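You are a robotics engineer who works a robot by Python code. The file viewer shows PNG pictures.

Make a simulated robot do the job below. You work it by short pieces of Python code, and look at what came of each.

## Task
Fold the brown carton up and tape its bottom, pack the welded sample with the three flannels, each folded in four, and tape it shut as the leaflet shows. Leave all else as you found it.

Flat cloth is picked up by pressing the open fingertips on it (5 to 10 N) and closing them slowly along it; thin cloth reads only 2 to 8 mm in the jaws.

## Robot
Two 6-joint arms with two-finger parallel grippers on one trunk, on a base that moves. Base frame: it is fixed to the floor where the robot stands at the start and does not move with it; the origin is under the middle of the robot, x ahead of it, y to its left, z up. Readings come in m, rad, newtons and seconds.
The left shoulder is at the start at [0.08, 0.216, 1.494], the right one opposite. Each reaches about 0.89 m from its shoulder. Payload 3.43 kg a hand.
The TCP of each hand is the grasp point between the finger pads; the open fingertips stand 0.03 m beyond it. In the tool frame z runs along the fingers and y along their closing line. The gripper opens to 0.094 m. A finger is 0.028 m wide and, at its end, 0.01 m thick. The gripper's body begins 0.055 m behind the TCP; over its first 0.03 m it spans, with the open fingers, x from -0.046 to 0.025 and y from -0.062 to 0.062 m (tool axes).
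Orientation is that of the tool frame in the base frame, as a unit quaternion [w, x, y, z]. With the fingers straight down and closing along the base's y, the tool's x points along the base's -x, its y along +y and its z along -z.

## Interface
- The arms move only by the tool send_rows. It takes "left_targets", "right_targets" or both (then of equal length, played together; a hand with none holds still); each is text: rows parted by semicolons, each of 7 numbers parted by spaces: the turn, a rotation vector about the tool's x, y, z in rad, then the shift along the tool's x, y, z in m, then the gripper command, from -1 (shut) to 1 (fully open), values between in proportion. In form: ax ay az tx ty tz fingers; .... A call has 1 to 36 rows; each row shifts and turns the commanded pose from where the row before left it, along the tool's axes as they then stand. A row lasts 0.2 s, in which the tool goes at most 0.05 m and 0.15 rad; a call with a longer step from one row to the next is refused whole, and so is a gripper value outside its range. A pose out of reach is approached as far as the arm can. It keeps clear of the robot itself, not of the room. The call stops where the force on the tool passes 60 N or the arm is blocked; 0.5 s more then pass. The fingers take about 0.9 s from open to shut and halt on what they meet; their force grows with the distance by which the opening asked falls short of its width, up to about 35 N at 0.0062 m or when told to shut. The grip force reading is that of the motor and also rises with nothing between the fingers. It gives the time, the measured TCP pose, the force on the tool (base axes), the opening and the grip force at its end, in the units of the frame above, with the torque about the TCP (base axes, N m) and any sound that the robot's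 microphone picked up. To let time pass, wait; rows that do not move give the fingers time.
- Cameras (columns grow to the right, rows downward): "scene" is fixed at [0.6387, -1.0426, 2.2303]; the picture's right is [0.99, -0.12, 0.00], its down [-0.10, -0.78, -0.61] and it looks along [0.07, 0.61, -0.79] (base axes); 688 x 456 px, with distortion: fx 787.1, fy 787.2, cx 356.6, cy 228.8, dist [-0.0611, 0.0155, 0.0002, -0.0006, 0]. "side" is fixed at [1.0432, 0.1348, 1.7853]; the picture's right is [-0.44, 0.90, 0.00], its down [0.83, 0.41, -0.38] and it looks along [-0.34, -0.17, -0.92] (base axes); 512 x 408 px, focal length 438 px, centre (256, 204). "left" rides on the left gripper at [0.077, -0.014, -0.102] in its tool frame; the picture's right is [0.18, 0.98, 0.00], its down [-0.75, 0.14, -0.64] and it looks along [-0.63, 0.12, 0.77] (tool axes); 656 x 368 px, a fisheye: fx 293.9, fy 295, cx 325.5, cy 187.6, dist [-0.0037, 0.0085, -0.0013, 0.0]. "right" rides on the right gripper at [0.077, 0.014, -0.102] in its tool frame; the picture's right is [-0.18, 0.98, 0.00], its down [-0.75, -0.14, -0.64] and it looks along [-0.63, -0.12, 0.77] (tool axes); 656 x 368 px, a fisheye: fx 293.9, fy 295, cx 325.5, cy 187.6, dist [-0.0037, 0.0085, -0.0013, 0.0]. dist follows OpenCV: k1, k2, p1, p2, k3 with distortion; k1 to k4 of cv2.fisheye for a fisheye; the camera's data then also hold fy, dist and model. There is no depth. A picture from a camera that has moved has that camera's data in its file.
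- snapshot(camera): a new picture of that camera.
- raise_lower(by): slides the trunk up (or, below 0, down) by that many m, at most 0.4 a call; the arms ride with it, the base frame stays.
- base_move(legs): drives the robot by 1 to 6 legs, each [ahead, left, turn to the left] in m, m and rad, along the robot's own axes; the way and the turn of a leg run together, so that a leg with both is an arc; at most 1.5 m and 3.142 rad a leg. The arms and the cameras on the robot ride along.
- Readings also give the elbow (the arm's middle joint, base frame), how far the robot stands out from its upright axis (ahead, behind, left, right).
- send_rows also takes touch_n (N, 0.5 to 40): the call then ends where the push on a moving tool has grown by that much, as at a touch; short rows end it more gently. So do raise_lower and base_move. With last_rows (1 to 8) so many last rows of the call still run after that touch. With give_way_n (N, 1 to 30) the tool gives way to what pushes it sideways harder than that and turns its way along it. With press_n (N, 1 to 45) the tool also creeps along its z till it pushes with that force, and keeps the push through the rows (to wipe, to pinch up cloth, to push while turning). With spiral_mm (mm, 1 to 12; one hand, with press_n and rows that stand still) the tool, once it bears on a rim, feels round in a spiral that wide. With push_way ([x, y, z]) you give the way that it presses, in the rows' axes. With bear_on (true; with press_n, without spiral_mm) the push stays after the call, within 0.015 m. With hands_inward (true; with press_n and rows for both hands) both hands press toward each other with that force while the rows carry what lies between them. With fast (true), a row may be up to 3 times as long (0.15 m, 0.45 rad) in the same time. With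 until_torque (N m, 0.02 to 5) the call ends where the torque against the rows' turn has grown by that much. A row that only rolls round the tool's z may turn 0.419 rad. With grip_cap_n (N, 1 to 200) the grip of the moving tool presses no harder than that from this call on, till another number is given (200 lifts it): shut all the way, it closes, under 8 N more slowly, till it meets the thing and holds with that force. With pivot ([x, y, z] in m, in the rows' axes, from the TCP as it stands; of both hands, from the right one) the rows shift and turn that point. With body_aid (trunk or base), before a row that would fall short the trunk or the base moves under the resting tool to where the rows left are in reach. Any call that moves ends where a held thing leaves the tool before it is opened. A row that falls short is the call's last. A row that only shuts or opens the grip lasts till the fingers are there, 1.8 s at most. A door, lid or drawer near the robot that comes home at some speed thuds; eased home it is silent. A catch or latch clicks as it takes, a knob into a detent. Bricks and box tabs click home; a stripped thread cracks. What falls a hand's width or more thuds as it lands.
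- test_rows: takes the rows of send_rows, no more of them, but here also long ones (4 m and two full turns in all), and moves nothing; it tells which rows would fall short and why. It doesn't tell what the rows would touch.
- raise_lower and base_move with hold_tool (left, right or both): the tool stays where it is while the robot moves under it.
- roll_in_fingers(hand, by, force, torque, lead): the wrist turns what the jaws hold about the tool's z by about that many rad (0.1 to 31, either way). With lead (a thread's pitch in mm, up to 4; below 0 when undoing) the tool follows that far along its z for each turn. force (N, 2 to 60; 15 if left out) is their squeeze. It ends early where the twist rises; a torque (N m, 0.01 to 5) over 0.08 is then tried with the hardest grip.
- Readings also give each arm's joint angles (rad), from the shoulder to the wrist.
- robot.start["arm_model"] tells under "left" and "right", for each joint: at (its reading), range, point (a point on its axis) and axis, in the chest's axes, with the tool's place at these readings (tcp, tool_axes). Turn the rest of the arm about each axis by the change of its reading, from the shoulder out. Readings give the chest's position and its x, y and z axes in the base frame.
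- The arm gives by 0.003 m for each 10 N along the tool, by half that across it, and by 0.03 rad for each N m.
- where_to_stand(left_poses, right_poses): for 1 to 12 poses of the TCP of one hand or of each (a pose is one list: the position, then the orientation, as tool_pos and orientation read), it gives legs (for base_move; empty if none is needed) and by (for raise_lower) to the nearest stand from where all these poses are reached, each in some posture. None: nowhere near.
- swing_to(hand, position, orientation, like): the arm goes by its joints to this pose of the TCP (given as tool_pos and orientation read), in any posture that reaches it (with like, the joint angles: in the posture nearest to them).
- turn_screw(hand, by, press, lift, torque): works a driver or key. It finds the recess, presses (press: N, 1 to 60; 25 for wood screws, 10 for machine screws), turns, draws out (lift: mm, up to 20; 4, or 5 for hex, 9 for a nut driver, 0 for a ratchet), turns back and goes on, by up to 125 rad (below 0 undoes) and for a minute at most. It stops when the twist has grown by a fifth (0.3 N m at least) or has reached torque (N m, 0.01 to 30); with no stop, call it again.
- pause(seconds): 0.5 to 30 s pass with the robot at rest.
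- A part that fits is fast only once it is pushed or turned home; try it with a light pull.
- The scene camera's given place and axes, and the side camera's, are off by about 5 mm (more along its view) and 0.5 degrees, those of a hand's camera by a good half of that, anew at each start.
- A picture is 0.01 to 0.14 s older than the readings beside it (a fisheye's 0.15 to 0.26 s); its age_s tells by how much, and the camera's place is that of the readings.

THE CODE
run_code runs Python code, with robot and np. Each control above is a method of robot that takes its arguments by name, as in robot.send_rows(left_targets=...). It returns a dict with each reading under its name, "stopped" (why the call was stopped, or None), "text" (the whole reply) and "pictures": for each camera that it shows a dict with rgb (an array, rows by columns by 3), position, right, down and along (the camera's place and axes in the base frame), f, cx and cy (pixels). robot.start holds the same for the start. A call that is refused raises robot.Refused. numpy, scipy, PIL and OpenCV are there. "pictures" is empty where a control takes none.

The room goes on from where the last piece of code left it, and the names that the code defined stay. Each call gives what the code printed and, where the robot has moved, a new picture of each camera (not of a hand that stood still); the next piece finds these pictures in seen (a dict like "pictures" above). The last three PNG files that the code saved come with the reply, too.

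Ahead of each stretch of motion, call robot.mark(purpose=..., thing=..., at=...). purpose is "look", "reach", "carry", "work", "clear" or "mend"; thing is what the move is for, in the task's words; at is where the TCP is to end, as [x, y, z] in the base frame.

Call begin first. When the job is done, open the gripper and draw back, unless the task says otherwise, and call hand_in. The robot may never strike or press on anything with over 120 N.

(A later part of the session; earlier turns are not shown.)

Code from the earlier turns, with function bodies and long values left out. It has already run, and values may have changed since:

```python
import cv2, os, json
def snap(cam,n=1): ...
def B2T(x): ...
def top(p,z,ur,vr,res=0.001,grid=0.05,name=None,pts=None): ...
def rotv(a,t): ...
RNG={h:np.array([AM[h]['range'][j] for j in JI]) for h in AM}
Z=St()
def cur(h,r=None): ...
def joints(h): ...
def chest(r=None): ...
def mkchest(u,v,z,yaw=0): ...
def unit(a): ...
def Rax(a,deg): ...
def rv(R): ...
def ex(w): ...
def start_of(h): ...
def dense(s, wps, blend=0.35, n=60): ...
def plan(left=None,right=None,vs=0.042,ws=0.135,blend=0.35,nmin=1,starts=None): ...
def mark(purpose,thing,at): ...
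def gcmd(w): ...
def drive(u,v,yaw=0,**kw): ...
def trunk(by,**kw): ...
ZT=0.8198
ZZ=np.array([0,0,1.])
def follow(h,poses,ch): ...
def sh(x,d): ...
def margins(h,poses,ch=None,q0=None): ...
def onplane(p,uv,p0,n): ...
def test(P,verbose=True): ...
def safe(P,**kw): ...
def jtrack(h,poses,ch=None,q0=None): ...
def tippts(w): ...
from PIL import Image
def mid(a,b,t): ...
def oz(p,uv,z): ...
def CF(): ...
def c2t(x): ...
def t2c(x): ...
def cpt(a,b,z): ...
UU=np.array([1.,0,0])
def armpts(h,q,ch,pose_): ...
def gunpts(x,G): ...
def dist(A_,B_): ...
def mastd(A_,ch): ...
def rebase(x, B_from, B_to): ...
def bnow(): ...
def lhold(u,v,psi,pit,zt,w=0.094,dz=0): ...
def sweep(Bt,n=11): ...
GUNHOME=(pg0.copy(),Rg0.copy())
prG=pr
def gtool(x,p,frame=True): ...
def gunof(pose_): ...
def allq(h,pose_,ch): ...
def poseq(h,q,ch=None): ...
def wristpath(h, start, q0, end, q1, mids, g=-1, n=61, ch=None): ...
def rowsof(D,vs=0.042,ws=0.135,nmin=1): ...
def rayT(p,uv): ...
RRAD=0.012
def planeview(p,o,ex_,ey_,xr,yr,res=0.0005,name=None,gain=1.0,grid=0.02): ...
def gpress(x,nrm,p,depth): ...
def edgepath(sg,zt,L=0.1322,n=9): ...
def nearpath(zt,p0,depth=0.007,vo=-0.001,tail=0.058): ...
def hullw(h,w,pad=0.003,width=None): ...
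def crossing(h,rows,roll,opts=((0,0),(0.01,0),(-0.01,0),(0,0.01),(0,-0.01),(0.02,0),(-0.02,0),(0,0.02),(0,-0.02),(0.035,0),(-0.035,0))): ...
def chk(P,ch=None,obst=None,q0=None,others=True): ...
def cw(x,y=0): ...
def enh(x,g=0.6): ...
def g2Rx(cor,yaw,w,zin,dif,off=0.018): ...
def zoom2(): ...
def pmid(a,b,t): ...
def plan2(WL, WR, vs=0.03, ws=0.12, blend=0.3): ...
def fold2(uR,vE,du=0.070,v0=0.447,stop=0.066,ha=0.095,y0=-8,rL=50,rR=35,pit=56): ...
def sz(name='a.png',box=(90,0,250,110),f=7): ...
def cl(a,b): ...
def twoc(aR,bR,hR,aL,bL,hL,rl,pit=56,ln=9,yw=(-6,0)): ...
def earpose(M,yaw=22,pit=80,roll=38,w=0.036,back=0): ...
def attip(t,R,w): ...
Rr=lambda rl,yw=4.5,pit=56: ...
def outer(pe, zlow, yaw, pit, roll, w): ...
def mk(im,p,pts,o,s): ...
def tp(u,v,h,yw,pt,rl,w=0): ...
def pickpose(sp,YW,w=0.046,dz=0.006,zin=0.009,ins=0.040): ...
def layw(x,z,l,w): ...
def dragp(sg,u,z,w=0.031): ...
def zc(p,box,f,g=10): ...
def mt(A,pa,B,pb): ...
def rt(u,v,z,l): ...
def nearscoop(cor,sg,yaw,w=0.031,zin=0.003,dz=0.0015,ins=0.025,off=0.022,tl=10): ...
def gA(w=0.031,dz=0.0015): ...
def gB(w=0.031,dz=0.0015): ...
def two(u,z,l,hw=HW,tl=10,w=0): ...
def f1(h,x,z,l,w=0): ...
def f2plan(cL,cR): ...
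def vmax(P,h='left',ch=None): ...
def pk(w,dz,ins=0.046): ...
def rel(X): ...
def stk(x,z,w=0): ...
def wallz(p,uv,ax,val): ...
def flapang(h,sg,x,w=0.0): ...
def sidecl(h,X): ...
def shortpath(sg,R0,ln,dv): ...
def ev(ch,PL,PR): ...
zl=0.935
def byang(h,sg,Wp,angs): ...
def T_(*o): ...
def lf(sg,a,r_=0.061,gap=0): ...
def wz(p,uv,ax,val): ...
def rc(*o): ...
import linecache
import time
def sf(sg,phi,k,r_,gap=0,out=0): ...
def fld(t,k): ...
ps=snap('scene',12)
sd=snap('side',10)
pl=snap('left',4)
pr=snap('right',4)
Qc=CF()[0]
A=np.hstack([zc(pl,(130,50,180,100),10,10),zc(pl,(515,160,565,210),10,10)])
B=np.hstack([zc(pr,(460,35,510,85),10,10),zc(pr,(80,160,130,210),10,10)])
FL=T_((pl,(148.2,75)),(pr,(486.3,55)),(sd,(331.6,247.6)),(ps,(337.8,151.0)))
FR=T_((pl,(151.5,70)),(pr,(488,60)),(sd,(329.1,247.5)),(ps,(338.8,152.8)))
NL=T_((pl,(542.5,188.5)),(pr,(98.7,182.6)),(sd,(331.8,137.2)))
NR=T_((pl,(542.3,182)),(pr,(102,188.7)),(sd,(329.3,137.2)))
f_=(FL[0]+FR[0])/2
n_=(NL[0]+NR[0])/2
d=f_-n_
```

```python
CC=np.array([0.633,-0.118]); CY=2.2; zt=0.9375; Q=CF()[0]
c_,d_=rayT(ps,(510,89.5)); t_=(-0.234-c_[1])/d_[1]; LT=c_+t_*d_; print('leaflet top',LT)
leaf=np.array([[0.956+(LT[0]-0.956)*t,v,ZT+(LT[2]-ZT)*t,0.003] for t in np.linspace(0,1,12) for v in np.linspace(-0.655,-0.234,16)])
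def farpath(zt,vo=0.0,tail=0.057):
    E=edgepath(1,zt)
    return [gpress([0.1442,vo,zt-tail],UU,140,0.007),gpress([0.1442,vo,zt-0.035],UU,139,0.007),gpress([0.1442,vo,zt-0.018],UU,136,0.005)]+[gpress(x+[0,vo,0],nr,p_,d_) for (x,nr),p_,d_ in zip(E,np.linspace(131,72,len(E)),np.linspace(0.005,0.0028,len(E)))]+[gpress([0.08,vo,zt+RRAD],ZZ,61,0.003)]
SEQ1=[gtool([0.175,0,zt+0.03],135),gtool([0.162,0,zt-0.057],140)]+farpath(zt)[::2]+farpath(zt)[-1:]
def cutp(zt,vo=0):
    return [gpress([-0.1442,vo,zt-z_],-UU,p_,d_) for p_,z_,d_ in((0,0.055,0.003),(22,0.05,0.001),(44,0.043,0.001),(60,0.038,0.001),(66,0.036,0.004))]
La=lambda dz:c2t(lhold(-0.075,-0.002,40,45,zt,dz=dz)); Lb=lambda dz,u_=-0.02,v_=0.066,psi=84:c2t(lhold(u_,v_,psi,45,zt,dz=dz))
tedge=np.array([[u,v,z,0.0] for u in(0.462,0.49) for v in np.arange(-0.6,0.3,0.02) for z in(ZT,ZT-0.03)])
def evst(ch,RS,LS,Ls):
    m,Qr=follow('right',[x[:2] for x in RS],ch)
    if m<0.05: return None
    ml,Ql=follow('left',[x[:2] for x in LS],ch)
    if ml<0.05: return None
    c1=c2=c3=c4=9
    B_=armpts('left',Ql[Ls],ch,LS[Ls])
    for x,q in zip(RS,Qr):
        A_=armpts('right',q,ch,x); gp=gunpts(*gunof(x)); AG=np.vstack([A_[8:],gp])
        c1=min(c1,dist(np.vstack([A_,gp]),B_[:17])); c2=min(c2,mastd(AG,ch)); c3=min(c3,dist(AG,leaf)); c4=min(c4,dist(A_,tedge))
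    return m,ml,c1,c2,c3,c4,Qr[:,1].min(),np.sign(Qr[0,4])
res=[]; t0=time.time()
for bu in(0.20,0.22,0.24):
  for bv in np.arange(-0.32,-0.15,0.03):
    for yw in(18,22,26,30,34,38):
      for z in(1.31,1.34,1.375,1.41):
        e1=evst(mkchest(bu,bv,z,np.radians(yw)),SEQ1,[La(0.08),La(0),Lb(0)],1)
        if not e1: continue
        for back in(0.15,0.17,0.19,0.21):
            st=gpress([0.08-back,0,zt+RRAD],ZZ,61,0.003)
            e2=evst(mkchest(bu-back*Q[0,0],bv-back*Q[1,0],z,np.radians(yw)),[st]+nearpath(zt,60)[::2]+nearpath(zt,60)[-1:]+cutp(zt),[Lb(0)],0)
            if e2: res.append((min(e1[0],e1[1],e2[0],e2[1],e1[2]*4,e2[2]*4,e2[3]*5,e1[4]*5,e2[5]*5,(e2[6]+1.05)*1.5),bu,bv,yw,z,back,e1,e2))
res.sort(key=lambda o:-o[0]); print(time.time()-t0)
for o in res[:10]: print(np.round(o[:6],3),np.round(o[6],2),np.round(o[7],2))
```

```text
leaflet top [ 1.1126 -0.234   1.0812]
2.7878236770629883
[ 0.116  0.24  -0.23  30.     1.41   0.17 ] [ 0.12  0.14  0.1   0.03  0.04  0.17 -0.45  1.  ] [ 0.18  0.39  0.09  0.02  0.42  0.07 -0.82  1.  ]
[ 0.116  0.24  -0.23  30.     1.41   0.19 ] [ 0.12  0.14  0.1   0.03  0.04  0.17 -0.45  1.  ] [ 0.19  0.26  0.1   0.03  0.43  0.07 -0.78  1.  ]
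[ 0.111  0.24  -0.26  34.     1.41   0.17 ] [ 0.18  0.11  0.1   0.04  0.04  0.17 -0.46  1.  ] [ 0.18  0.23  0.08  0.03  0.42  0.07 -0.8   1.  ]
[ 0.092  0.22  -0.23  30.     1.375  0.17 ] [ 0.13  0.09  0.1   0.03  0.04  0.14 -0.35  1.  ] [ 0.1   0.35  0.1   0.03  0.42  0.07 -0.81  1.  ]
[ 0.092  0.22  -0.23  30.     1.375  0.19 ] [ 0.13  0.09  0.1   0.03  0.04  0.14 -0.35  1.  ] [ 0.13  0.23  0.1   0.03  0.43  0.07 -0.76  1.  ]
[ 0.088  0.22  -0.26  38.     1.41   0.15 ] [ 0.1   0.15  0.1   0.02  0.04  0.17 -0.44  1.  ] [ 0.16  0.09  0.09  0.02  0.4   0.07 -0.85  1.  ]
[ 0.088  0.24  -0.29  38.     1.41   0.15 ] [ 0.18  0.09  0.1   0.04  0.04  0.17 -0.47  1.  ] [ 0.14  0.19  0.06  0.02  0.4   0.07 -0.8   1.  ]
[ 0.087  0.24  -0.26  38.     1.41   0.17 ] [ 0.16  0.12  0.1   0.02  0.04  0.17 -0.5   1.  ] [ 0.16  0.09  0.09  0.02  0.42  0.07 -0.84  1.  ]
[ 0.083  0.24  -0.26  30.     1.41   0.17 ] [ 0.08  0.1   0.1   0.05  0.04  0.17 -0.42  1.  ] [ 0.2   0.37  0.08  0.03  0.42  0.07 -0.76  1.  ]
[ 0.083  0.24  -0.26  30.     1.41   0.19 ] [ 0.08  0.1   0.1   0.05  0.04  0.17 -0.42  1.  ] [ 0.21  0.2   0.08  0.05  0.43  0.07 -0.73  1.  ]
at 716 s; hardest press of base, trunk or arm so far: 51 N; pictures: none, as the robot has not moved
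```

```python
print(RNG)
for st_ in((0.24,-0.23,30,1.41),(0.24,-0.245,32,1.40),(0.235,-0.24,31,1.39)):
    ch=mkchest(st_[0],st_[1],st_[3],np.radians(st_[2]))
    m,Qr=follow('right',[x[:2] for x in SEQ1],ch); print(st_,'R',margins('right',SEQ1,ch,Qr[0])); print(Qr[[0,1,4,-1]].round(2))
    LS=[La(0.08),La(0),Lb(0)]; m,Ql=follow('left',[x[:2] for x in LS],ch); print('   L',margins('left',LS,ch,Ql[0])); print(Ql.round(2))
    for x,q in list(zip(SEQ1,Qr))[:3]:
        A_=np.vstack([armpts('right',q,ch,x),gunpts(*gunof(x))]); dd=np.linalg.norm(A_[:,None,:3]-leaf[None,:,:3],axis=2)-A_[:,None,3]; i,j=np.unravel_index(dd.argmin(),dd.shape); print('   leaf',i,A_[i].round(3),leaf[j].round(3),dd.min().round(3))
    back=0.18; ch2=mkchest(st_[0]-back*Q[0,0],st_[1]-back*Q[1,0],st_[3],np.radians(st_[2]))
    RS=[gpress([0.08-back,0,zt+RRAD],ZZ,61,0.003)]+nearpath(zt,60)+cutp(zt); Q2=jtrack('right',RS,ch2,Qr[-1]); print('  2 R',margins('right',RS,ch2,Qr[-1])); print(Q2[[0,-6,-1]].round(2)); print('  2 L',margins('left',[Lb(0)],ch2,Ql[-1]))
    print('  mast',[round(float(mastd(np.vstack([armpts('right',q,ch2,x)[8:],gunpts(*gunof(x))]),ch2)),3) for x,q in zip(RS,Q2)])
```

```text
{'left': array([[-1.8675,  1.8675],
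       [-1.1519,  2.1642],
       [ 0.0349,  2.5656],
       [-2.8623,  2.8623],
       [-2.0071,  2.0071],
       [-3.002 ,  3.002 ]]), 'right': array([[-1.8675,  1.8675],
       [-1.1519,  2.1642],
       [ 0.0349,  2.5656],
       [-2.8623,  2.8623],
       [-2.0071,  2.0071],
       [-3.002 ,  3.002 ]])}
(0.24, -0.23, 30, 1.41) R mar [1.45 0.7  0.19 1.05 0.39 0.69]  min|q6| 1.32 maxdq 0.50 Dmax 0.672 end [ 0.28 -0.45  2.38 -1.82  1.32  1.29]
[[ 0.42  0.62  1.09 -1.71  1.62  2.31]
 [ 0.42  0.71  0.59 -1.71  1.57  2.  ]
 [ 0.41  0.38  1.45 -1.73  1.6   2.25]
 [ 0.28 -0.45  2.38 -1.82  1.32  1.29]]
   L mar [1.24 0.83 0.17 2.04 0.14 0.32]  min|q6| 1.20 maxdq 0.87 Dmax 0.499 end [-0.26  0.14  1.73  0.82 -1.86  1.7 ]
[[-0.62 -0.24  2.4   0.39 -1.46  2.68]
 [-0.62 -0.32  2.19  0.41 -1.2   2.57]
 [-0.26  0.14  1.73  0.82 -1.86  1.7 ]]
   leaf 19 [ 0.99  -0.192  1.11   0.04 ] [ 1.098 -0.234  1.057  0.003] 0.087
   leaf 19 [ 0.989 -0.192  1.007  0.04 ] [ 1.041 -0.234  0.962  0.003] 0.041
   leaf 19 [ 0.964 -0.193  1.007  0.04 ] [ 1.041 -0.234  0.962  0.003] 0.058
  2 R mar [1.48 0.35 0.19 1.05 0.68 1.37]  min|q6| 0.72 maxdq 0.88 Dmax 0.632 end [ 0.25 -0.54  2.32 -1.79  1.28  1.23]
[[ 0.28 -0.45  2.38 -1.82  1.32  1.29]
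 [-0.09 -0.36  1.   -0.9   1.25 -1.63]
 [ 0.25 -0.54  2.32 -1.79  1.28  1.23]]
  2 L mar [1.54 1.47 0.82 2.08 0.41 1.48]  min|q6| 1.60 maxdq 0.00 Dmax 0.650 end [-0.33  0.7   0.86  0.78 -1.6   1.52]
  mast [0.033, 0.048, 0.058, 0.065, 0.072, 0.064, 0.051, 0.044, 0.04, 0.041, 0.046, 0.05, 0.05, 0.033, 0.053, 0.062, 0.045, 0.038]
(0.24, -0.245, 32, 1.4) R mar [1.43 0.71 0.16 1.02 0.4  0.65]  min|q6| 1.29 maxdq 0.45 Dmax 0.664 end [ 0.26 -0.45  2.41 -1.85  1.29  1.34]
[[ 0.44  0.6   1.14 -1.71  1.61  2.35]
 [ 0.44  0.66  0.71 -1.71  1.57  2.07]
 [ 0.42  0.38  1.49 -1.73  1.59  2.29]
 [ 0.26 -0.45  2.41 -1.85  1.29  1.34]]
   L mar [1.28 0.86 0.16 0.15 0.11 1.55]  min|q6| 1.26 maxdq 0.83 Dmax 0.503 end [-0.26  0.18  1.71 -2.31  1.9  -1.45]
[[-0.59 -0.21  2.4  -2.71  1.52 -0.5 ]
 [-0.59 -0.3   2.21 -2.69  1.26 -0.62]
 [-0.26  0.18  1.71 -2.31  1.9  -1.45]]
   leaf 19 [ 0.99  -0.192  1.11   0.04 ] [ 1.098 -0.234  1.057  0.003] 0.087
   leaf 19 [ 0.989 -0.192  1.007  0.04 ] [ 1.041 -0.234  0.962  0.003] 0.041
   leaf 19 [ 0.964 -0.193  1.007  0.04 ] [ 1.041 -0.234  0.962  0.003] 0.058
  2 R mar [1.34 0.35 0.16 1.02 0.72 1.34]  min|q6| 0.56 maxdq 0.99 Dmax 0.622 end [ 0.23 -0.54  2.35 -1.82  1.23  1.28]
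[[ 0.26 -0.45  2.41 -1.85  1.29  1.34]
 [-0.2  -0.39  1.08 -0.78  1.15 -1.66]
 [ 0.23 -0.54  2.35 -1.82  1.23  1.28]]
  2 L mar [1.53 1.42 0.77 0.5  0.4  1.36]  min|q6| 1.61 maxdq 0.00 Dmax 0.655 end [-0.34  0.74  0.8  -2.36  1.61 -1.64]
  mast [0.034, 0.053, 0.064, 0.072, 0.077, 0.071, 0.057, 0.05, 0.047, 0.048, 0.053, 0.057, 0.055, 0.039, 0.058, 0.067, 0.049, 0.042]
(0.235, -0.24, 31, 1.39) R mar [1.44 0.74 0.14 1.01 0.39 0.64]  min|q6| 1.32 maxdq 0.45 Dmax 0.664 end [ 0.27 -0.41  2.42 -1.85  1.32  1.38]
[[ 0.42  0.63  1.12 -1.71  1.61  2.36]
 [ 0.42  0.69  0.7  -1.71  1.58  2.08]
 [ 0.41  0.4   1.49 -1.73  1.6   2.3 ]
 [ 0.27 -0.41  2.42 -1.85  1.32  1.38]]
   L mar [1.27 0.87 0.15 0.14 0.1  1.59]  min|q6| 1.28 maxdq 0.83 Dmax 0.497 end [-0.26  0.18  1.74 -2.3   1.91 -1.41]
[[-0.59 -0.19  2.42 -2.73  1.55 -0.47]
 [-0.59 -0.29  2.23 -2.71  1.28 -0.59]
 [-0.26  0.18  1.74 -2.3   1.91 -1.41]]
   leaf 19 [ 0.99  -0.192  1.11   0.04 ] [ 1.098 -0.234  1.057  0.003] 0.087
   leaf 19 [ 0.989 -0.192  1.007  0.04 ] [ 1.041 -0.234  0.962  0.003] 0.041
   leaf 19 [ 0.964 -0.193  1.007  0.04 ] [ 1.041 -0.234  0.962  0.003] 0.058
  2 R mar [1.45 0.35 0.14 1.01 0.69 1.42]  min|q6| 0.65 maxdq 0.91 Dmax 0.613 end [ 0.23 -0.51  2.37 -1.82  1.26  1.32]
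[[ 0.27 -0.41  2.42 -1.85  1.32  1.38]
 [-0.13 -0.41  1.14 -0.88  1.16 -1.59]
 [ 0.23 -0.51  2.37 -1.82  1.26  1.32]]
  2 L mar [1.54 1.43 0.81 0.51 0.38 1.39]  min|q6| 1.63 maxdq 0.00 Dmax 0.651 end [-0.33  0.74  0.85 -2.36  1.63 -1.61]
  mast [0.034, 0.049, 0.06, 0.067, 0.073, 0.074, 0.06, 0.053, 0.05, 0.051, 0.055, 0.06, 0.059, 0.043, 0.062, 0.064, 0.046, 0.038]
at 716 s; hardest press of base, trunk or arm so far: 51 N; pictures: none, as the robot has not moved
```

```python
ZC=1.395; ST1=np.array([0.236,-0.24,31.]); B0=bnow(); dzc=chest()[0][2]-ZC; print(B0,dzc)
cart=np.array([np.r_[cpt(a,s_*b,z),0.002] for a in np.linspace(-.133,.133,21) for s_ in(1,-1) for b,z in((0.093,0.88),(0.093,0.937),(0.062,0.972),(0.032,1.006))])
ph,Rh=GUNHOME
hov=(ph+[0,-0.004,0.15],Rh,gcmd(0.05))
res=[]
for bu in(0.20,0.22,0.235):
  for bv in np.arange(-0.10,0.07,0.02):
    for yw in(28,31,35,39):
        ch=mkchest(bu,bv,ZC,np.radians(yw)); S_=[hov,(ph+[0,0,0.07],Rh),(ph,Rh)]
        m,Qr=follow('right',[x[:2] for x in S_],ch)
        if m<0.05: continue
        dc=min(dist(armpts('right',q,ch,x),cart) for q,x in zip(Qr,S_))
        res.append((m,dc,bu,bv,yw))
for o in sorted(res,key=lambda o:abs(o[3]+0.12)+abs(o[4]-31)*0.004)[:60]:
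    if o[0]>0.15: print(np.round(o,3))
print(margins('right',[hov,(ph,Rh)],mkchest(0.23,-0.02,ZC,np.radians(33))))
```

```text
[ 0.1684 -0.0434  1.7005] 0.0947
[ 0.16   0.068  0.235 -0.1   39.   ]
[ 0.168  0.072  0.235 -0.08  35.   ]
[ 0.161  0.071  0.22  -0.08  39.   ]
[ 0.153  0.075  0.22  -0.02  31.   ]
mar [1.73 1.51 0.79 2.68 0.11 1.11]  min|q6| 1.43 maxdq 0.47 Dmax 0.653 end [ 0.13  0.65  0.82  0.17 -1.43  1.81]
at 716 s; hardest press of base, trunk or arm so far: 51 N; pictures: none, as the robot has not moved
```

```python
BF=np.array([0.228,-0.075,37.]); ST1=np.array([0.236,-0.245,32.])
armd=unit(np.array([0.5,0.27,0])); RH=rotv(np.cross(ZZ,armd),-np.radians(6))@Rh
hov=(ph+[0.0,-0.002,0.135],RH,gcmd(0.052))
for db in(0,-0.015):
    print('grasp',margins('right',[hov,(ph+[0,0,0.07],Rh),(ph,Rh)],mkchest(BF[0]+db,BF[1]+db,ZC,np.radians(BF[2]))))
W={}
for h,sg in(('left',1),('right',-1)):
    p,R=t2c(cur(h)); X=p+tippts(0)@R.T; k=np.argmin(X[:,2]); hinge=np.array([0,sg*0.09,zl]); d=X[k]-hinge; w=[]
    for a,gp_ in((15,0),(30,0.002),(44,0.008)):
        Qa=Rax('u',-sg*a); nrm=Qa@np.array([0,sg*0.09,1.0]); q=hinge+Qa@d+gp_*nrm
        w.append(c2t((p+q-X[k],R,-1)))
    W[h]=w
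hv=sh(rebase(hov,BF,B0),[0,0,dzc]); Lrel=sh(rebase(La(0.10),ST1,B0),[0,0,dzc]); print(hv[0],Lrel[0])
Pa=plan(W['left'],W['right'],vs=0.02)
wl,wr=W['left'][-1],W['right'][-1]
Wb={'right':[(wr[0]+[0.01,-0.05,0.04],mid(wr[1],hv[1],0.2),-0.6),hv],'left':[(wl[0]+[-0.006,0.012,0.04],None,-0.6),Lrel]}
Pb=plan(Wb['left'],Wb['right'],starts={h:Pa[h][-1] for h in Pa})
P={h:Pa[h]+Pb[h] for h in Pa}
Pall=plan(W['left']+Wb['left'],W['right']+Wb['right'],vs=0.03)
print(len(P['left']),len(Pall['left'])); chk(Pb,chest(),np.vstack([cart,leaf]),q0={h:jtrack(h,Pa[h])[-1] for h in Pa}); test(P)
qR=jtrack('right',P['right'])[-1]; qL=jtrack('left',P['left'])[-1]
gp0=gunpts(*gunof(GUNHOME))
for B in sweep(BF,7):
  for dz in((0,) if B[2]<BF[2]-1 else (0,dzc)):
    ch=mkchest(B[0],B[1],chest()[0][2]-dz,np.radians(B[2])); a=sh(rebase(hv,B0,B),[0,0,-dz]); b=sh(rebase(Lrel,B0,B),[0,0,-dz])
    A_=np.vstack([armpts('right',qR,ch,a),hullw('right',a)]); L_=np.vstack([armpts('left',qL,ch,b),hullw('left',b)])
    print(B.round(3),a[0].round(3),b[0].round(3),np.round([dist(A_,cart),dist(A_,leaf),dist(A_,gp0),dist(L_,cart)],3))
```

```text
grasp mar [1.73 1.45 0.67 2.69 0.25 1.06]  min|q6| 1.36 maxdq 0.30 Dmax 0.664 end [ 0.13  0.72  0.7   0.17 -1.36  1.87]
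grasp mar [1.74 1.28 0.34 2.68 0.31 1.06]  min|q6| 1.20 maxdq 0.48 Dmax 0.682 end [ 0.12  0.89  0.37  0.18 -1.2   1.85]
[ 0.8386 -0.2843  1.0887] [ 0.5039 -0.09    1.1633]
13 14
left mar [1.28 1.   0.12 2.37 0.4  0.32]  min|q6| 1.45 maxdq 0.11 Dmax 0.464 end [-0.59 -0.15  2.44  0.43 -1.61  2.68] | carton 0.006@0 mast 0.072 lowest 0.1792
right mar [1.62 1.   0.51 2.22 0.21 1.06]  min|q6| 1.55 maxdq 0.17 Dmax 0.587 end [ 0.13  0.62  1.3   0.17 -1.75  1.94] | carton 0.009@0 mast 0.063 lowest 0.1752
arms 0.075@0 of 9 (end 0.098)
TEST: every row is in reach
[ 0.168 -0.043  1.701] [ 0.839 -0.284  1.089] [ 0.504 -0.09   1.163] [0.124 0.188 0.343 0.121]
[ 0.177 -0.051  7.584] [ 0.868 -0.222  1.089] [ 0.515 -0.063  1.163] [0.102 0.163 0.291 0.123]
[ 0.186 -0.058 13.467] [ 0.891 -0.157  1.089] [ 0.524 -0.035  1.163] [0.1   0.156 0.245 0.123]
[ 0.196 -0.064 19.35 ] [ 0.907 -0.09   1.089] [ 0.53  -0.007  1.163] [0.116 0.176 0.209 0.129]
[ 0.206 -0.069 25.234] [ 0.917 -0.022  1.089] [0.532 0.023 1.163] [0.134 0.209 0.189 0.139]
[ 0.217 -0.072 31.117] [0.919 0.047 1.089] [0.532 0.052 1.163] [0.152 0.264 0.181 0.153]
[ 0.228 -0.075 37.   ] [0.914 0.116 1.089] [0.529 0.081 1.163] [0.15  0.323 0.176 0.17 ]
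[ 0.228 -0.075 37.   ] [0.914 0.116 0.994] [0.529 0.081 1.069] [0.055 0.301 0.084 0.107]
at 716 s; hardest press of base, trunk or arm so far: 51 N; pictures: scene, side
```

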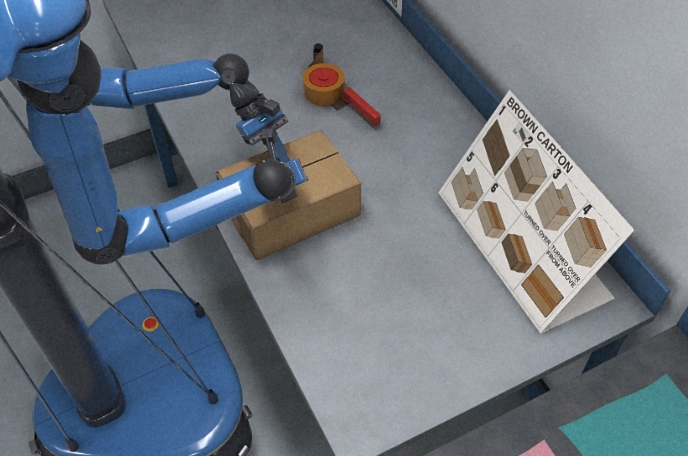

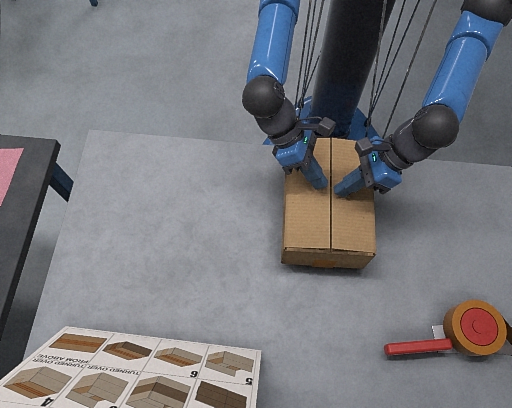

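```python
BF=np.array([0.228,-0.062,37.]); hv=sh(rebase(hov,BF,B0),[0,0,dzc])
Wb['right']=[(wr[0]+[0.01,-0.05,0.04],mid(wr[1],hv[1],0.2),-0.6),hv]
Pb=plan(Wb['left'],Wb['right'],starts={h:Pa[h][-1] for h in Pa}); P={h:Pa[h]+Pb[h] for h in Pa}
mark('reach','tape gun',hov[0])
r=safe(P)
if not r['bad']:
    r=drive(BF[0],BF[1],np.radians(BF[2]))
    if not r['stopped']:
        r=trunk(ZC-chest()[0][2])
pr=snap('right',3); pl=snap('left',3); sd=snap('side',4); ps=snap('scene',4)
Image.fromarray(cv2.resize(pr['rgb'],None,fx=2,fy=2,interpolation=cv2.INTER_CUBIC)).save('a.png')
```

```text
t=720.1 stopped=None
 l p=[ 0.5041 -0.0912  1.1644] F=[-0.7 -0.6 -0.1] T=[-0.18  0.11  0.05] gap=0.0941 fg=0.1 q=[-0.59 -0.15  2.44  0.43 -1.61  2.69] dev=[ 0.1 -1.2  1.1] 0.005
 r p=[ 0.831  -0.2928  1.0864] F=[-2.9  0.1 -0.2] T=[ 0.09 -0.27  0.2 ] gap=0.0504 fg=0.0 q=[ 0.16  0.59  1.33  0.18 -1.77  1.92] dev=[-0.1  2.1 -2.3] 0.009
 left joints allow a turn about the tool's z of: [5.585, -0.175] | right joints allow a turn about the tool's z of: [1.047, -4.887] | hardest press of base, trunk or arm so far: 51 N | stops so far: 2, the hardest at 78 N
t=722.4 stopped=None
 l p=[0.5238 0.0994 1.1637] F=[-0.2 -0.6  0.8] T=[-0.1   0.04  0.13] gap=0.0941 fg=0.1 q=[-0.59 -0.15  2.44  0.43 -1.61  2.69]
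 r p=[0.9064 0.1326 1.0866] F=[-1.6 -0.7 -0.4] T=[ 0.1  -0.17  0.06] gap=0.0504 fg=0.1 q=[ 0.16  0.59  1.33  0.18 -1.77  1.92]
 hardest press of base, trunk or arm so far: 51 N | stops so far: 2, the hardest at 78 N
base (array([ 0.2282, -0.0582]), np.float64(0.669511929627082)) [ 0.2268 -0.0619  1.4897]
t=724.1 stopped=None
 l p=[0.524  0.0998 1.0693] F=[-0.4  1.6  0.1] T=[-0.21  0.   -0.06] gap=0.0941 fg=0.0 q=[-0.59 -0.15  2.44  0.43 -1.61  2.69]
 r p=[0.9069 0.1328 0.9928] F=[-0.2 -0.2 -0.2] T=[ 0.05 -0.05  0.11] gap=0.0504 fg=0.2 q=[ 0.16  0.59  1.34  0.18 -1.77  1.92]
 hardest press of base, trunk or arm so far: 51 N | stops so far: 2, the hardest at 78 N
chest [ 0.2271 -0.061   1.3949]
at 724 s; hardest press of base, trunk or arm so far: 51 N; pictures: scene, right, left, side, a.png
```

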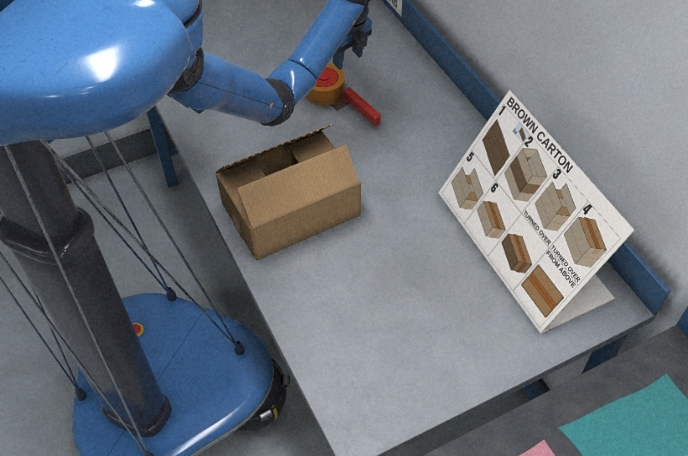

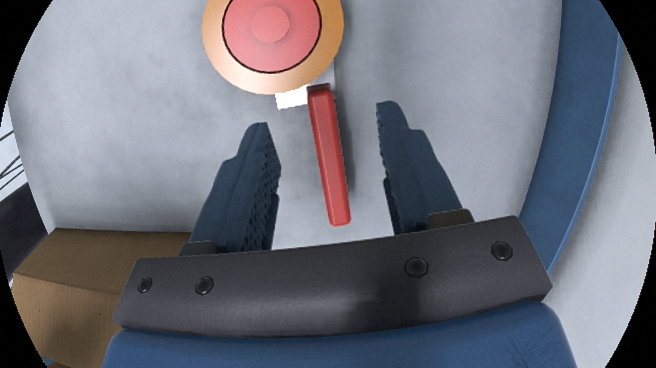

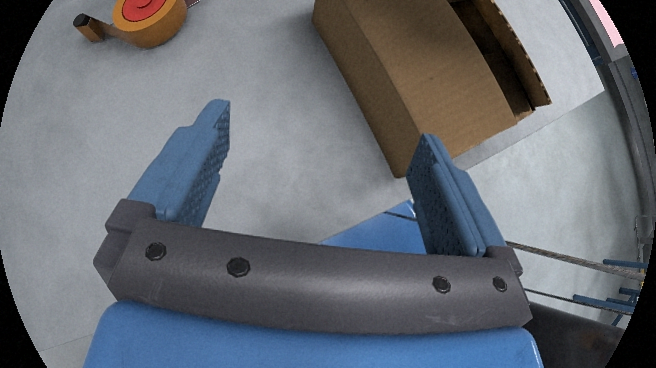

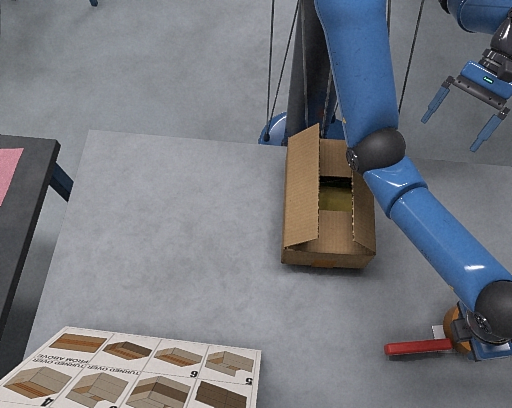

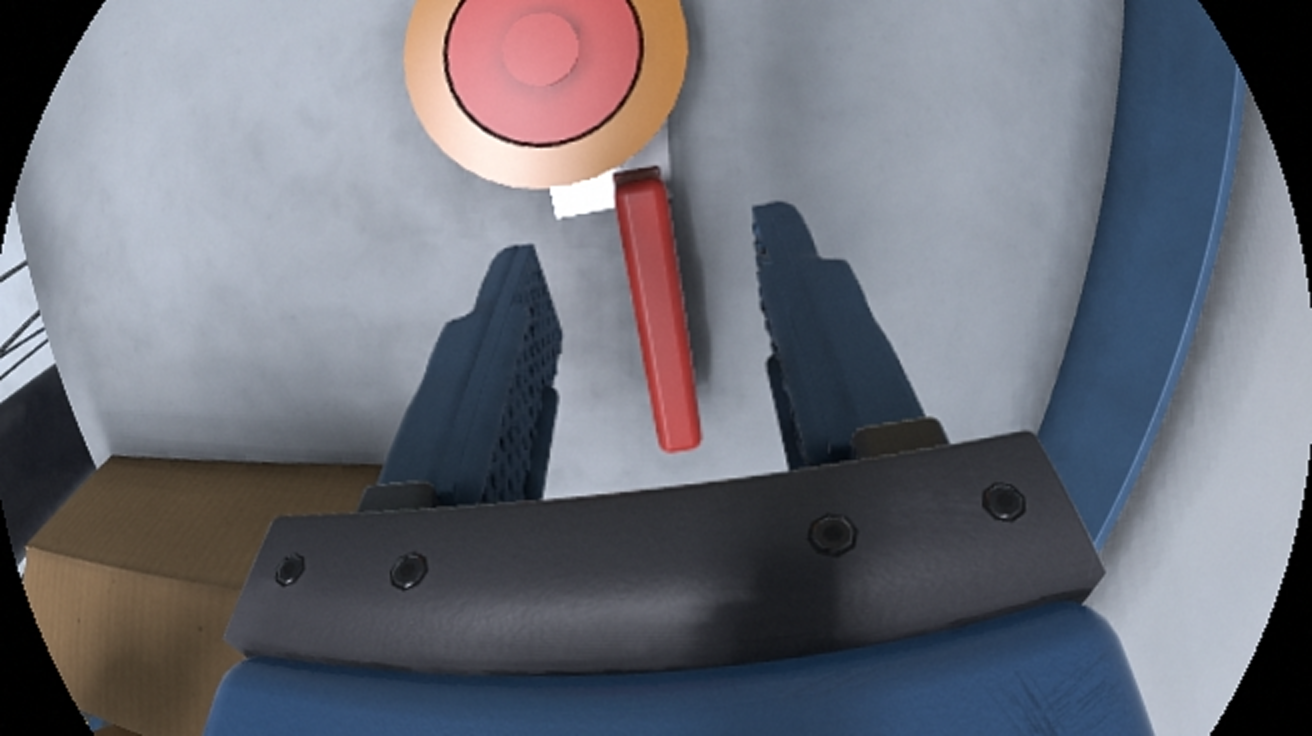

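```python
print('hub',oz(pr,(270,24.3),0.8728).round(4))
for uv in[(320,91),(340.3,224.5)]: print(oz(pr,uv,0.863).round(4))
top(pr,0.863,(0.80,0.98),(-0.02,0.30),res=0.0003,grid=0.02,name='a.png',pts=[ph]);
top(prG,0.863,(0.80,0.98),(-0.02,0.30),res=0.0003,grid=0.02,name='b.png',pts=[ph]);
Image.fromarray(cv2.resize(prG['rgb'],None,fx=2,fy=2,interpolation=cv2.INTER_CUBIC)).save('c.png')
```

```text
hub [0.8703 0.2007 0.8728]
[0.909 0.147 0.863]
[0.9311 0.0196 0.863 ]
at 724 s; hardest press of base, trunk or arm so far: 51 N; pictures: a.png, b.png, c.png
```

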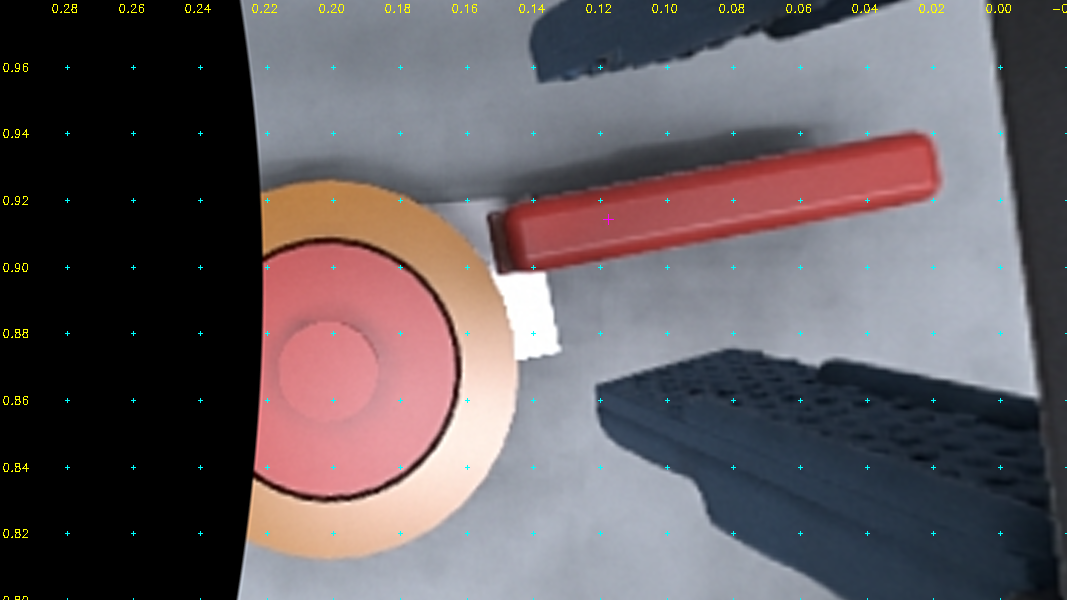

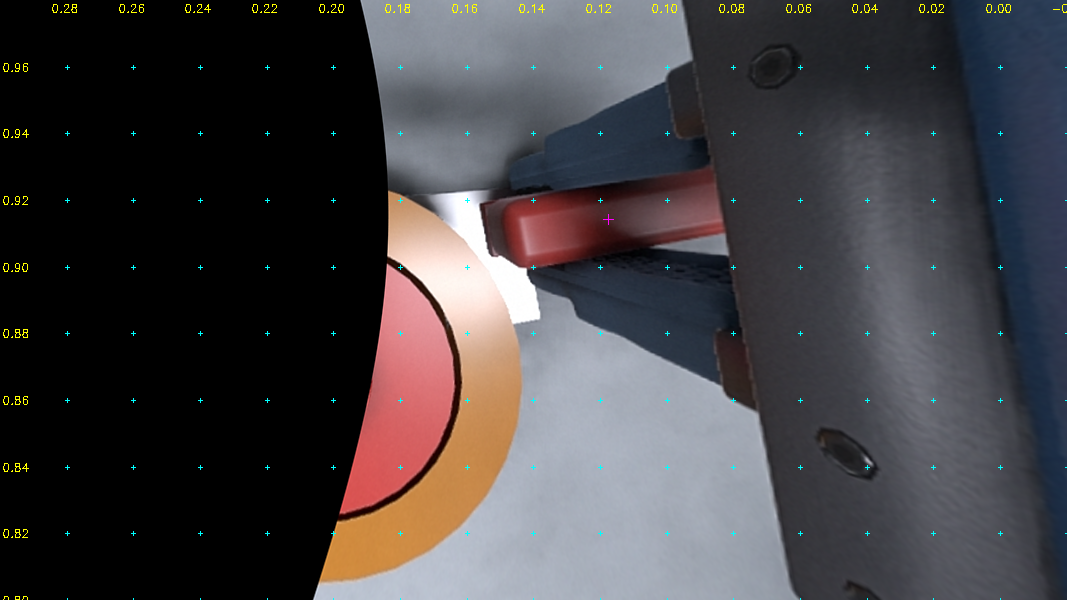

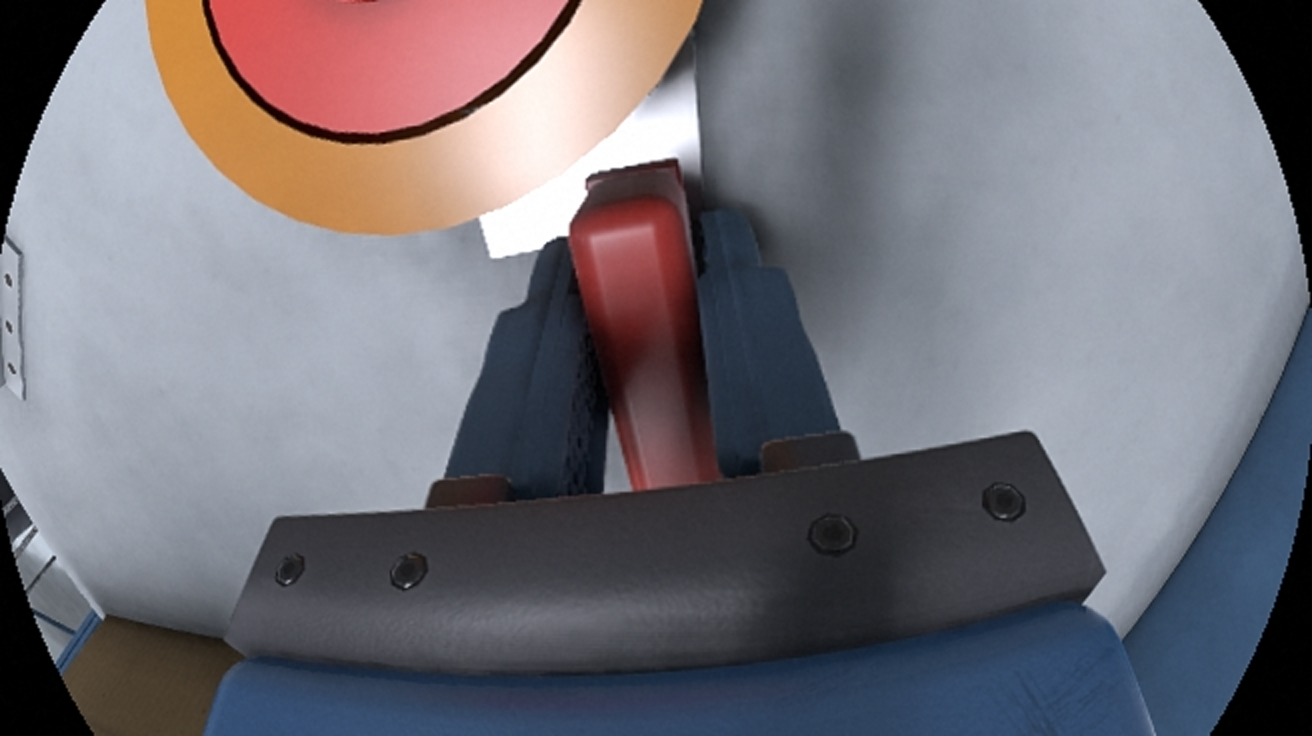

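```python
PG=ph+[-0.0003,0,0]
mark('reach','tape gun',PG)
P=plan(right=[(PG+[0,0,0.065],Rh,gcmd(0.048)),(PG,Rh,gcmd(0.046))],vs=0.034)
P['right']+=[(PG,Rh,-1)]
chk(P,chest(),cart)
r=safe(P)
pr=snap('right',2); pl=snap('left',4)
Image.fromarray(np.vstack([prG['rgb'],pr['rgb'],(0.5*prG['rgb']+0.5*pr['rgb']).astype(np.uint8)])[:,100:500]).resize((800,2208)).save('a.png')
Image.fromarray(np.clip(zc(pl,(60,0,210,60),8,10)*1.3,0,255).astype(np.uint8)).save('b.png')
print(rv(cur('right')[1].T@Rh).round(4),(cur('right')[0]-ph).round(4))
```

```text
right mar [1.69 1.5  0.77 2.68 0.27 1.09]  min|q6| 1.42 maxdq 0.13 Dmax 0.655 end [ 0.18  0.66  0.8   0.17 -1.42  1.86] | carton 0.052@0 mast 0.087 lowest 0.0071
arms 0.100@0 of 6 (end 0.115)
t=726.4 stopped=None
 r p=[0.9138 0.1175 0.858 ] F=[-0.6  0.   1. ] T=[-0.07  0.11  0.1 ] gap=0.0262 fg=35.2 q=[ 0.18  0.66  0.81  0.17 -1.42  1.86] dev=[-0.1 -0.2 -1. ] 0.005
 right joints allow a turn about the tool's z of: [1.047, -4.712] | hardest press of base, trunk or arm so far: 51 N | stops so far: 2, the hardest at 78 N
[-0.0006 -0.0017 -0.0045] [-0.0004 -0.0002 -0.001 ]
at 726 s; hardest press of base, trunk or arm so far: 51 N; pictures: scene, right, side, b.png
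```

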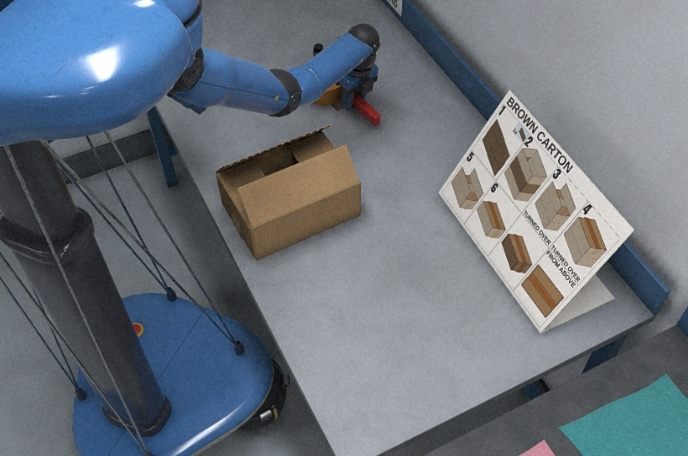

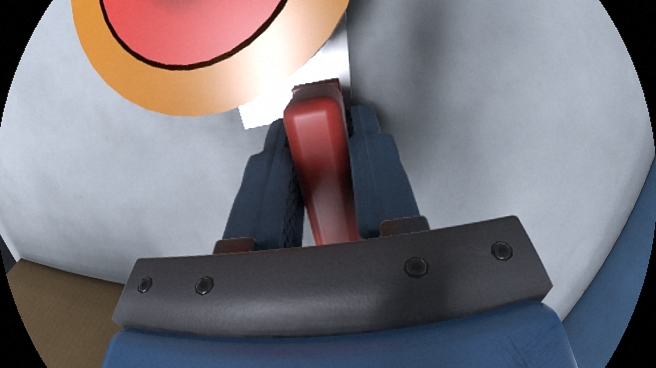

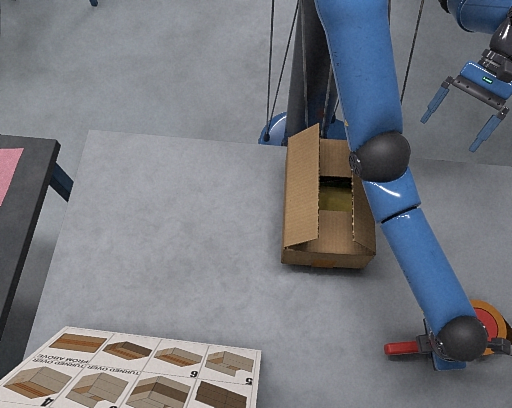

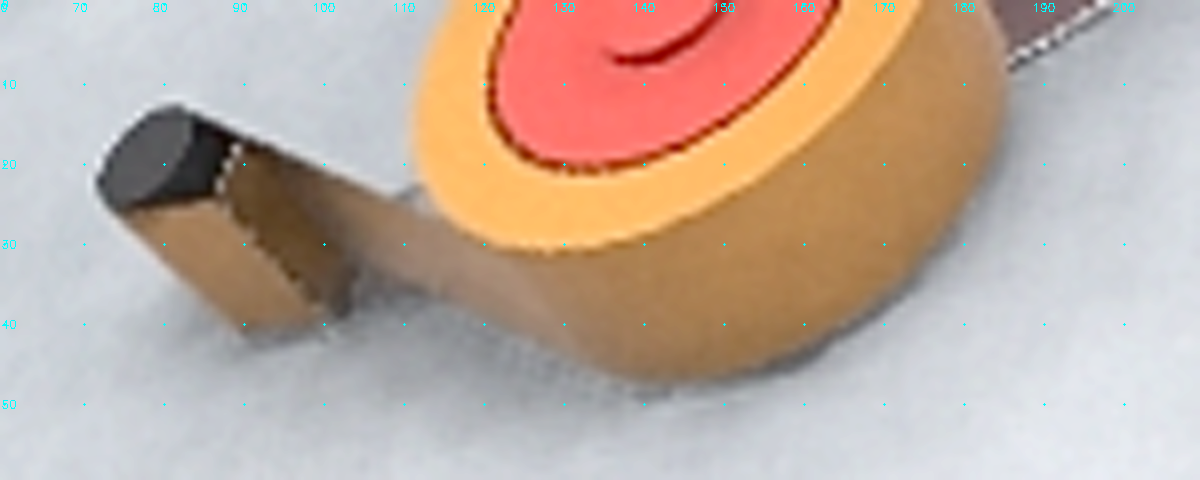

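```python
GUNHOME2=cur('right'); prG2=pr
ps=snap('scene',8)
Xr,e=T_((pl,(78.3,18.3)),(ps,(317.9,46.3))); x,G=gunof(cur('right')); print('roller top',Xr.round(4),e,'in gun axes',(G.T@(Xr-x)).round(4))
def ongun(p,uv,pose_,nn):
    x,G=gunof(pose_); X=onplane(p,uv,x+nn*G[:,2],G[:,2]); return (G.T@(X-x)).round(4)
for nm,uv in(('roller top',(78.3,18.3)),('blade top',(86.7,23.5)),('blade root',(89.3,17.5)),('tab start',(75.5,26.3))): print(nm,ongun(pl,uv,cur('right'),-0.0255))
print('plate corner',ongun(prG,(246,129),GUNHOME,0.024),ongun(pr,(245.3,128.7),GUNHOME2,0.024))
B1n=bnow(); print(B1n)
RDY=gtool([0.185,0,zt+0.03],130)
END=rebase(RDY,ST1,B1n); q1=[q for q in allq('right',END,chest())[0] if q[4]>0][0]
UP=(ph+[0,0,0.07],Rh,-1); q0=jtrack('right',[UP])[0]; print(END[0].round(3),q0.round(2),q1.round(2))
LA=np.vstack([armpts('left',joints('left'),chest(),cur('left')),hullw('left',cur('left')+(1,))])
for mids in ([np.array([0.975,0.14,1.06]),np.array([0.97,0.17,1.14])],[np.array([0.96,0.14,1.04]),np.array([0.95,0.16,1.12])]):
    D,Qs=wristpath('right',UP,q0,END,q1,mids)
    for d,q in list(zip(D,Qs))[::6]:
        x,G=gunof(d); gp=gunpts(x,G); A_=np.vstack([armpts('right',q,chest(),d),hullw('right',d)])
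        print(d[0].round(3),q.round(2),'low %.3f umax %.2f carton %.3f %.3f left %.3f'%((gp[:,2]-gp[:,3]).min(),max((gp[:,0]+gp[:,3]).max(),(A_[:,0]+A_[:,3]).max()),dist(A_,cart),dist(gp,cart),dist(np.vstack([A_[4:],gp]),LA)))
    print(len(rowsof(D)))
```

```text
roller top [0.9098 0.3121 0.8766] [0.0001, 0.0001] in gun axes [ 0.0032 -0.0008 -0.0289]
roller top [ 0.001   0.0036 -0.0255]
blade top [ 0.0172 -0.0206 -0.0255]
blade root [ 0.0225 -0.0108 -0.0255]
tab start [-0.0048 -0.0108 -0.0255]
plate corner [ 0.1907 -0.038   0.024 ] [ 0.1907 -0.0383  0.024 ]
[ 0.2274 -0.0611 38.285 ]
[0.915 0.144 1.122] [ 0.18  0.63  1.08  0.17 -1.66  1.9 ] [ 0.44  0.6   1.2  -1.72  1.61  2.32]
[0.914 0.118 0.929] [ 0.18  0.63  1.08  0.17 -1.66  1.9 ] low 0.874 umax 0.99 carton 0.060 0.147 left 0.109
[0.936 0.123 0.97 ] [ 0.13  0.39  1.51 -0.02 -1.33  1.94] low 0.898 umax 0.98 carton 0.009 0.172 left 0.079
[0.956 0.129 1.01 ] [ 0.08  0.3   1.61 -0.21 -1.    1.98] low 0.925 umax 1.00 carton -0.005 0.203 left 0.080
[0.971 0.137 1.048] [ 0.06  0.26  1.61 -0.4  -0.68  2.02] low 0.954 umax 1.02 carton -0.008 0.236 left 0.077
[0.98  0.147 1.082] [ 0.07  0.25  1.56 -0.59 -0.35  2.07] low 0.983 umax 1.03 carton -0.008 0.269 left 0.079
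[0.981 0.159 1.111] [ 0.12  0.27  1.49 -0.78 -0.03  2.11] low 1.007 umax 1.04 carton -0.006 0.298 left 0.087
[0.976 0.167 1.132] [ 0.18  0.3   1.41 -0.96  0.3   2.15] low 1.018 umax 1.04 carton -0.000 0.317 left 0.093
[0.966 0.17  1.142] [ 0.27  0.35  1.35 -1.15  0.63  2.19] low 1.017 umax 1.04 carton 0.008 0.312 left 0.103
[0.952 0.165 1.141] [ 0.35  0.41  1.31 -1.34  0.95  2.24] low 1.001 umax 1.02 carton 0.016 0.281 left 0.118
[0.934 0.156 1.133] [ 0.41  0.49  1.26 -1.53  1.28  2.28] low 0.963 umax 1.01 carton 0.030 0.217 left 0.137
[0.915 0.144 1.122] [ 0.44  0.6   1.2  -1.72  1.61  2.32] low 0.940 umax 1.02 carton 0.054 0.131 left 0.158
28
[0.914 0.118 0.929] [ 0.18  0.63  1.08  0.17 -1.66  1.9 ] low 0.874 umax 0.99 carton 0.060 0.147 left 0.109
[0.932 0.124 0.963] [ 0.12  0.39  1.5  -0.02 -1.33  1.94] low 0.891 umax 0.97 carton 0.007 0.167 left 0.078
[0.947 0.13  0.997] [ 0.07  0.28  1.61 -0.21 -1.    1.98] low 0.911 umax 0.99 carton -0.007 0.192 left 0.079
[0.958 0.137 1.029] [ 0.05  0.23  1.61 -0.4  -0.68  2.02] low 0.935 umax 1.01 carton -0.010 0.221 left 0.073
[0.962 0.145 1.06 ] [ 0.06  0.2   1.58 -0.59 -0.35  2.07] low 0.960 umax 1.02 carton -0.010 0.247 left 0.075
[0.961 0.153 1.088] [ 0.11  0.21  1.52 -0.78 -0.03  2.11] low 0.982 umax 1.02 carton -0.007 0.273 left 0.085
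[0.955 0.158 1.11 ] [ 0.18  0.23  1.46 -0.96  0.3   2.15] low 0.995 umax 1.02 carton -0.007 0.288 left 0.100
[0.947 0.16  1.123] [ 0.27  0.28  1.4  -1.15  0.63  2.19] low 0.998 umax 1.02 carton -0.003 0.285 left 0.107
[0.937 0.157 1.128] [ 0.35  0.36  1.35 -1.34  0.95  2.24] low 0.988 umax 1.01 carton 0.006 0.262 left 0.117
[0.926 0.151 1.126] [ 0.42  0.46  1.29 -1.53  1.28  2.28] low 0.956 umax 1.00 carton 0.023 0.210 left 0.134
[0.915 0.144 1.122] [ 0.44  0.6   1.2  -1.72  1.61  2.32] low 0.940 umax 1.02 carton 0.054 0.131 left 0.158
28
at 726 s; hardest press of base, trunk or arm so far: 51 N; pictures: none, as the robot has not moved
```

```python
def showpath(D,Qs,step=6):
    for d,q in list(zip(D,Qs))[::step]:
        x,G=gunof(d); gp=gunpts(x,G); A_=np.vstack([armpts('right',q,chest(),d),hullw('right',d)])
        print(d[0].round(3),q.round(2),'low %.3f umax %.2f carton %.3f %.3f left %.3f'%((gp[:,2]-gp[:,3]).min(),max((gp[:,0]+gp[:,3]).max(),(A_[:,0]+A_[:,3]).max()),dist(A_,cart),dist(gp,cart),dist(np.vstack([A_[4:],gp]),LA)))
def jpath(h,start,q0,end,q1,bumpq,g=-1,n=61,ch=None):
    e0=rv(poseq(h,q0,ch)[1].T@start[1]); e1=rv(poseq(h,q1,ch)[1].T@end[1]); d0=start[0]-poseq(h,q0,ch)[0]; d1=end[0]-poseq(h,q1,ch)[0]; D=[];Qs=[]
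    for s in np.linspace(0,1,n):
        q=q0+(q1-q0)*s+np.array(bumpq)*np.sin(np.pi*s); p,R=poseq(h,q,ch)
        D.append((p+d0*(1-s)+d1*s,R@ex(e0*max(0,1-3*s)+e1*max(0,3*s-2)),g)); Qs.append(q)
    return D,np.array(Qs)
D,Qs=jpath('right',UP,q0,END,q1,[-0.14,-0.08,0.05,0,0,0]); showpath(D,Qs)
D=dense(start_of('right'),[UP],0)[:-1]+D; rows=rowsof(D); print(len(rows),margins('right',rows))
print('elbow now',B2T(np.array(Z.r['right_elbow'])),armpts('right',joints('right'),chest(),cur('right'))[7])
good=crossing('right',rows,-2.5)
```

```text
[0.914 0.118 0.929] [ 0.18  0.63  1.08  0.17 -1.66  1.9 ] low 0.874 umax 0.99 carton 0.060 0.147 left 0.109
[0.978 0.121 0.934] [ 0.16  0.6   1.1  -0.02 -1.33  1.94] low 0.864 umax 1.03 carton 0.053 0.205 left 0.101
[1.033 0.125 0.966] [ 0.15  0.58  1.13 -0.21 -1.    1.98] low 0.879 umax 1.08 carton 0.047 0.262 left 0.094
[1.07  0.135 1.02 ] [ 0.14  0.56  1.15 -0.4  -0.68  2.02] low 0.922 umax 1.12 carton 0.043 0.314 left 0.090
[1.083 0.151 1.083] [ 0.15  0.54  1.17 -0.59 -0.35  2.07] low 0.980 umax 1.14 carton 0.039 0.356 left 0.090
[1.074 0.17  1.142] [ 0.17  0.54  1.19 -0.78 -0.03  2.11] low 1.036 umax 1.13 carton 0.037 0.387 left 0.093
[1.047 0.19  1.184] [ 0.2   0.54  1.2  -0.96  0.3   2.15] low 1.071 umax 1.11 carton 0.037 0.401 left 0.099
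[1.011 0.204 1.201] [ 0.25  0.55  1.2  -1.15  0.63  2.19] low 1.077 umax 1.08 carton 0.039 0.390 left 0.110
[0.974 0.204 1.192] [ 0.3   0.56  1.2  -1.34  0.95  2.24] low 1.048 umax 1.05 carton 0.043 0.342 left 0.123
[0.942 0.186 1.162] [ 0.37  0.58  1.2  -1.53  1.28  2.28] low 0.989 umax 1.02 carton 0.050 0.249 left 0.140
[0.915 0.144 1.122] [ 0.44  0.6   1.2  -1.72  1.61  2.32] low 0.940 umax 1.02 carton 0.054 0.131 left 0.157
30 mar [1.43 1.52 0.84 1.14 0.4  0.68]  min|q6| 0.04 maxdq 0.13 Dmax 0.647 end [ 0.44  0.6   1.2  -1.72  1.61  2.32]
elbow now [ 0.6453 -0.0636  1.131 ] [ 0.6453 -0.0637  1.1309  0.058 ]
0 0 every row is in reach
0.01 0 every row is in reach
-0.01 0 every row is in reach
0 0.01 right hand would fall short: row 17, 18, 19, 20, 21, 22 (row 17: the arm can't take that pose from this postur
0 -0.01 right hand would fall short: row 17 (row 17: the arm can't take that pose from this posture; short by 0.008 m 
0.02 0 right hand would fall short: row 17, 18, 19, 20, 21, 22, 23, 24, 31 (row 17: the arm can't take that pose from
-0.02 0 right hand would fall short: row 17, 18, 19, 20, 21, 22 (row 17: the arm can't take that pose from this postur
0 0.02 right hand would fall short: row 17, 18, 19, 20, 21, 22, 23, 24, 25, 31 (row 17: the arm can't take that pose 
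0 -0.02 right hand would fall short: row 17, 18, 19, 20 (row 17: the arm can't take that pose from this posture; short
0.035 0 right hand would fall short: row 17, 18, 19, 20, 21, 22, 23, 24, 31 (row 17: the arm can't take that pose from
-0.035 0 right hand would fall short: row 17, 18, 19, 20, 21 (row 17: joint 6 at its end (1 is at the shoulder); short
at 726 s; hardest press of base, trunk or arm so far: 51 N; pictures: scene, side
```

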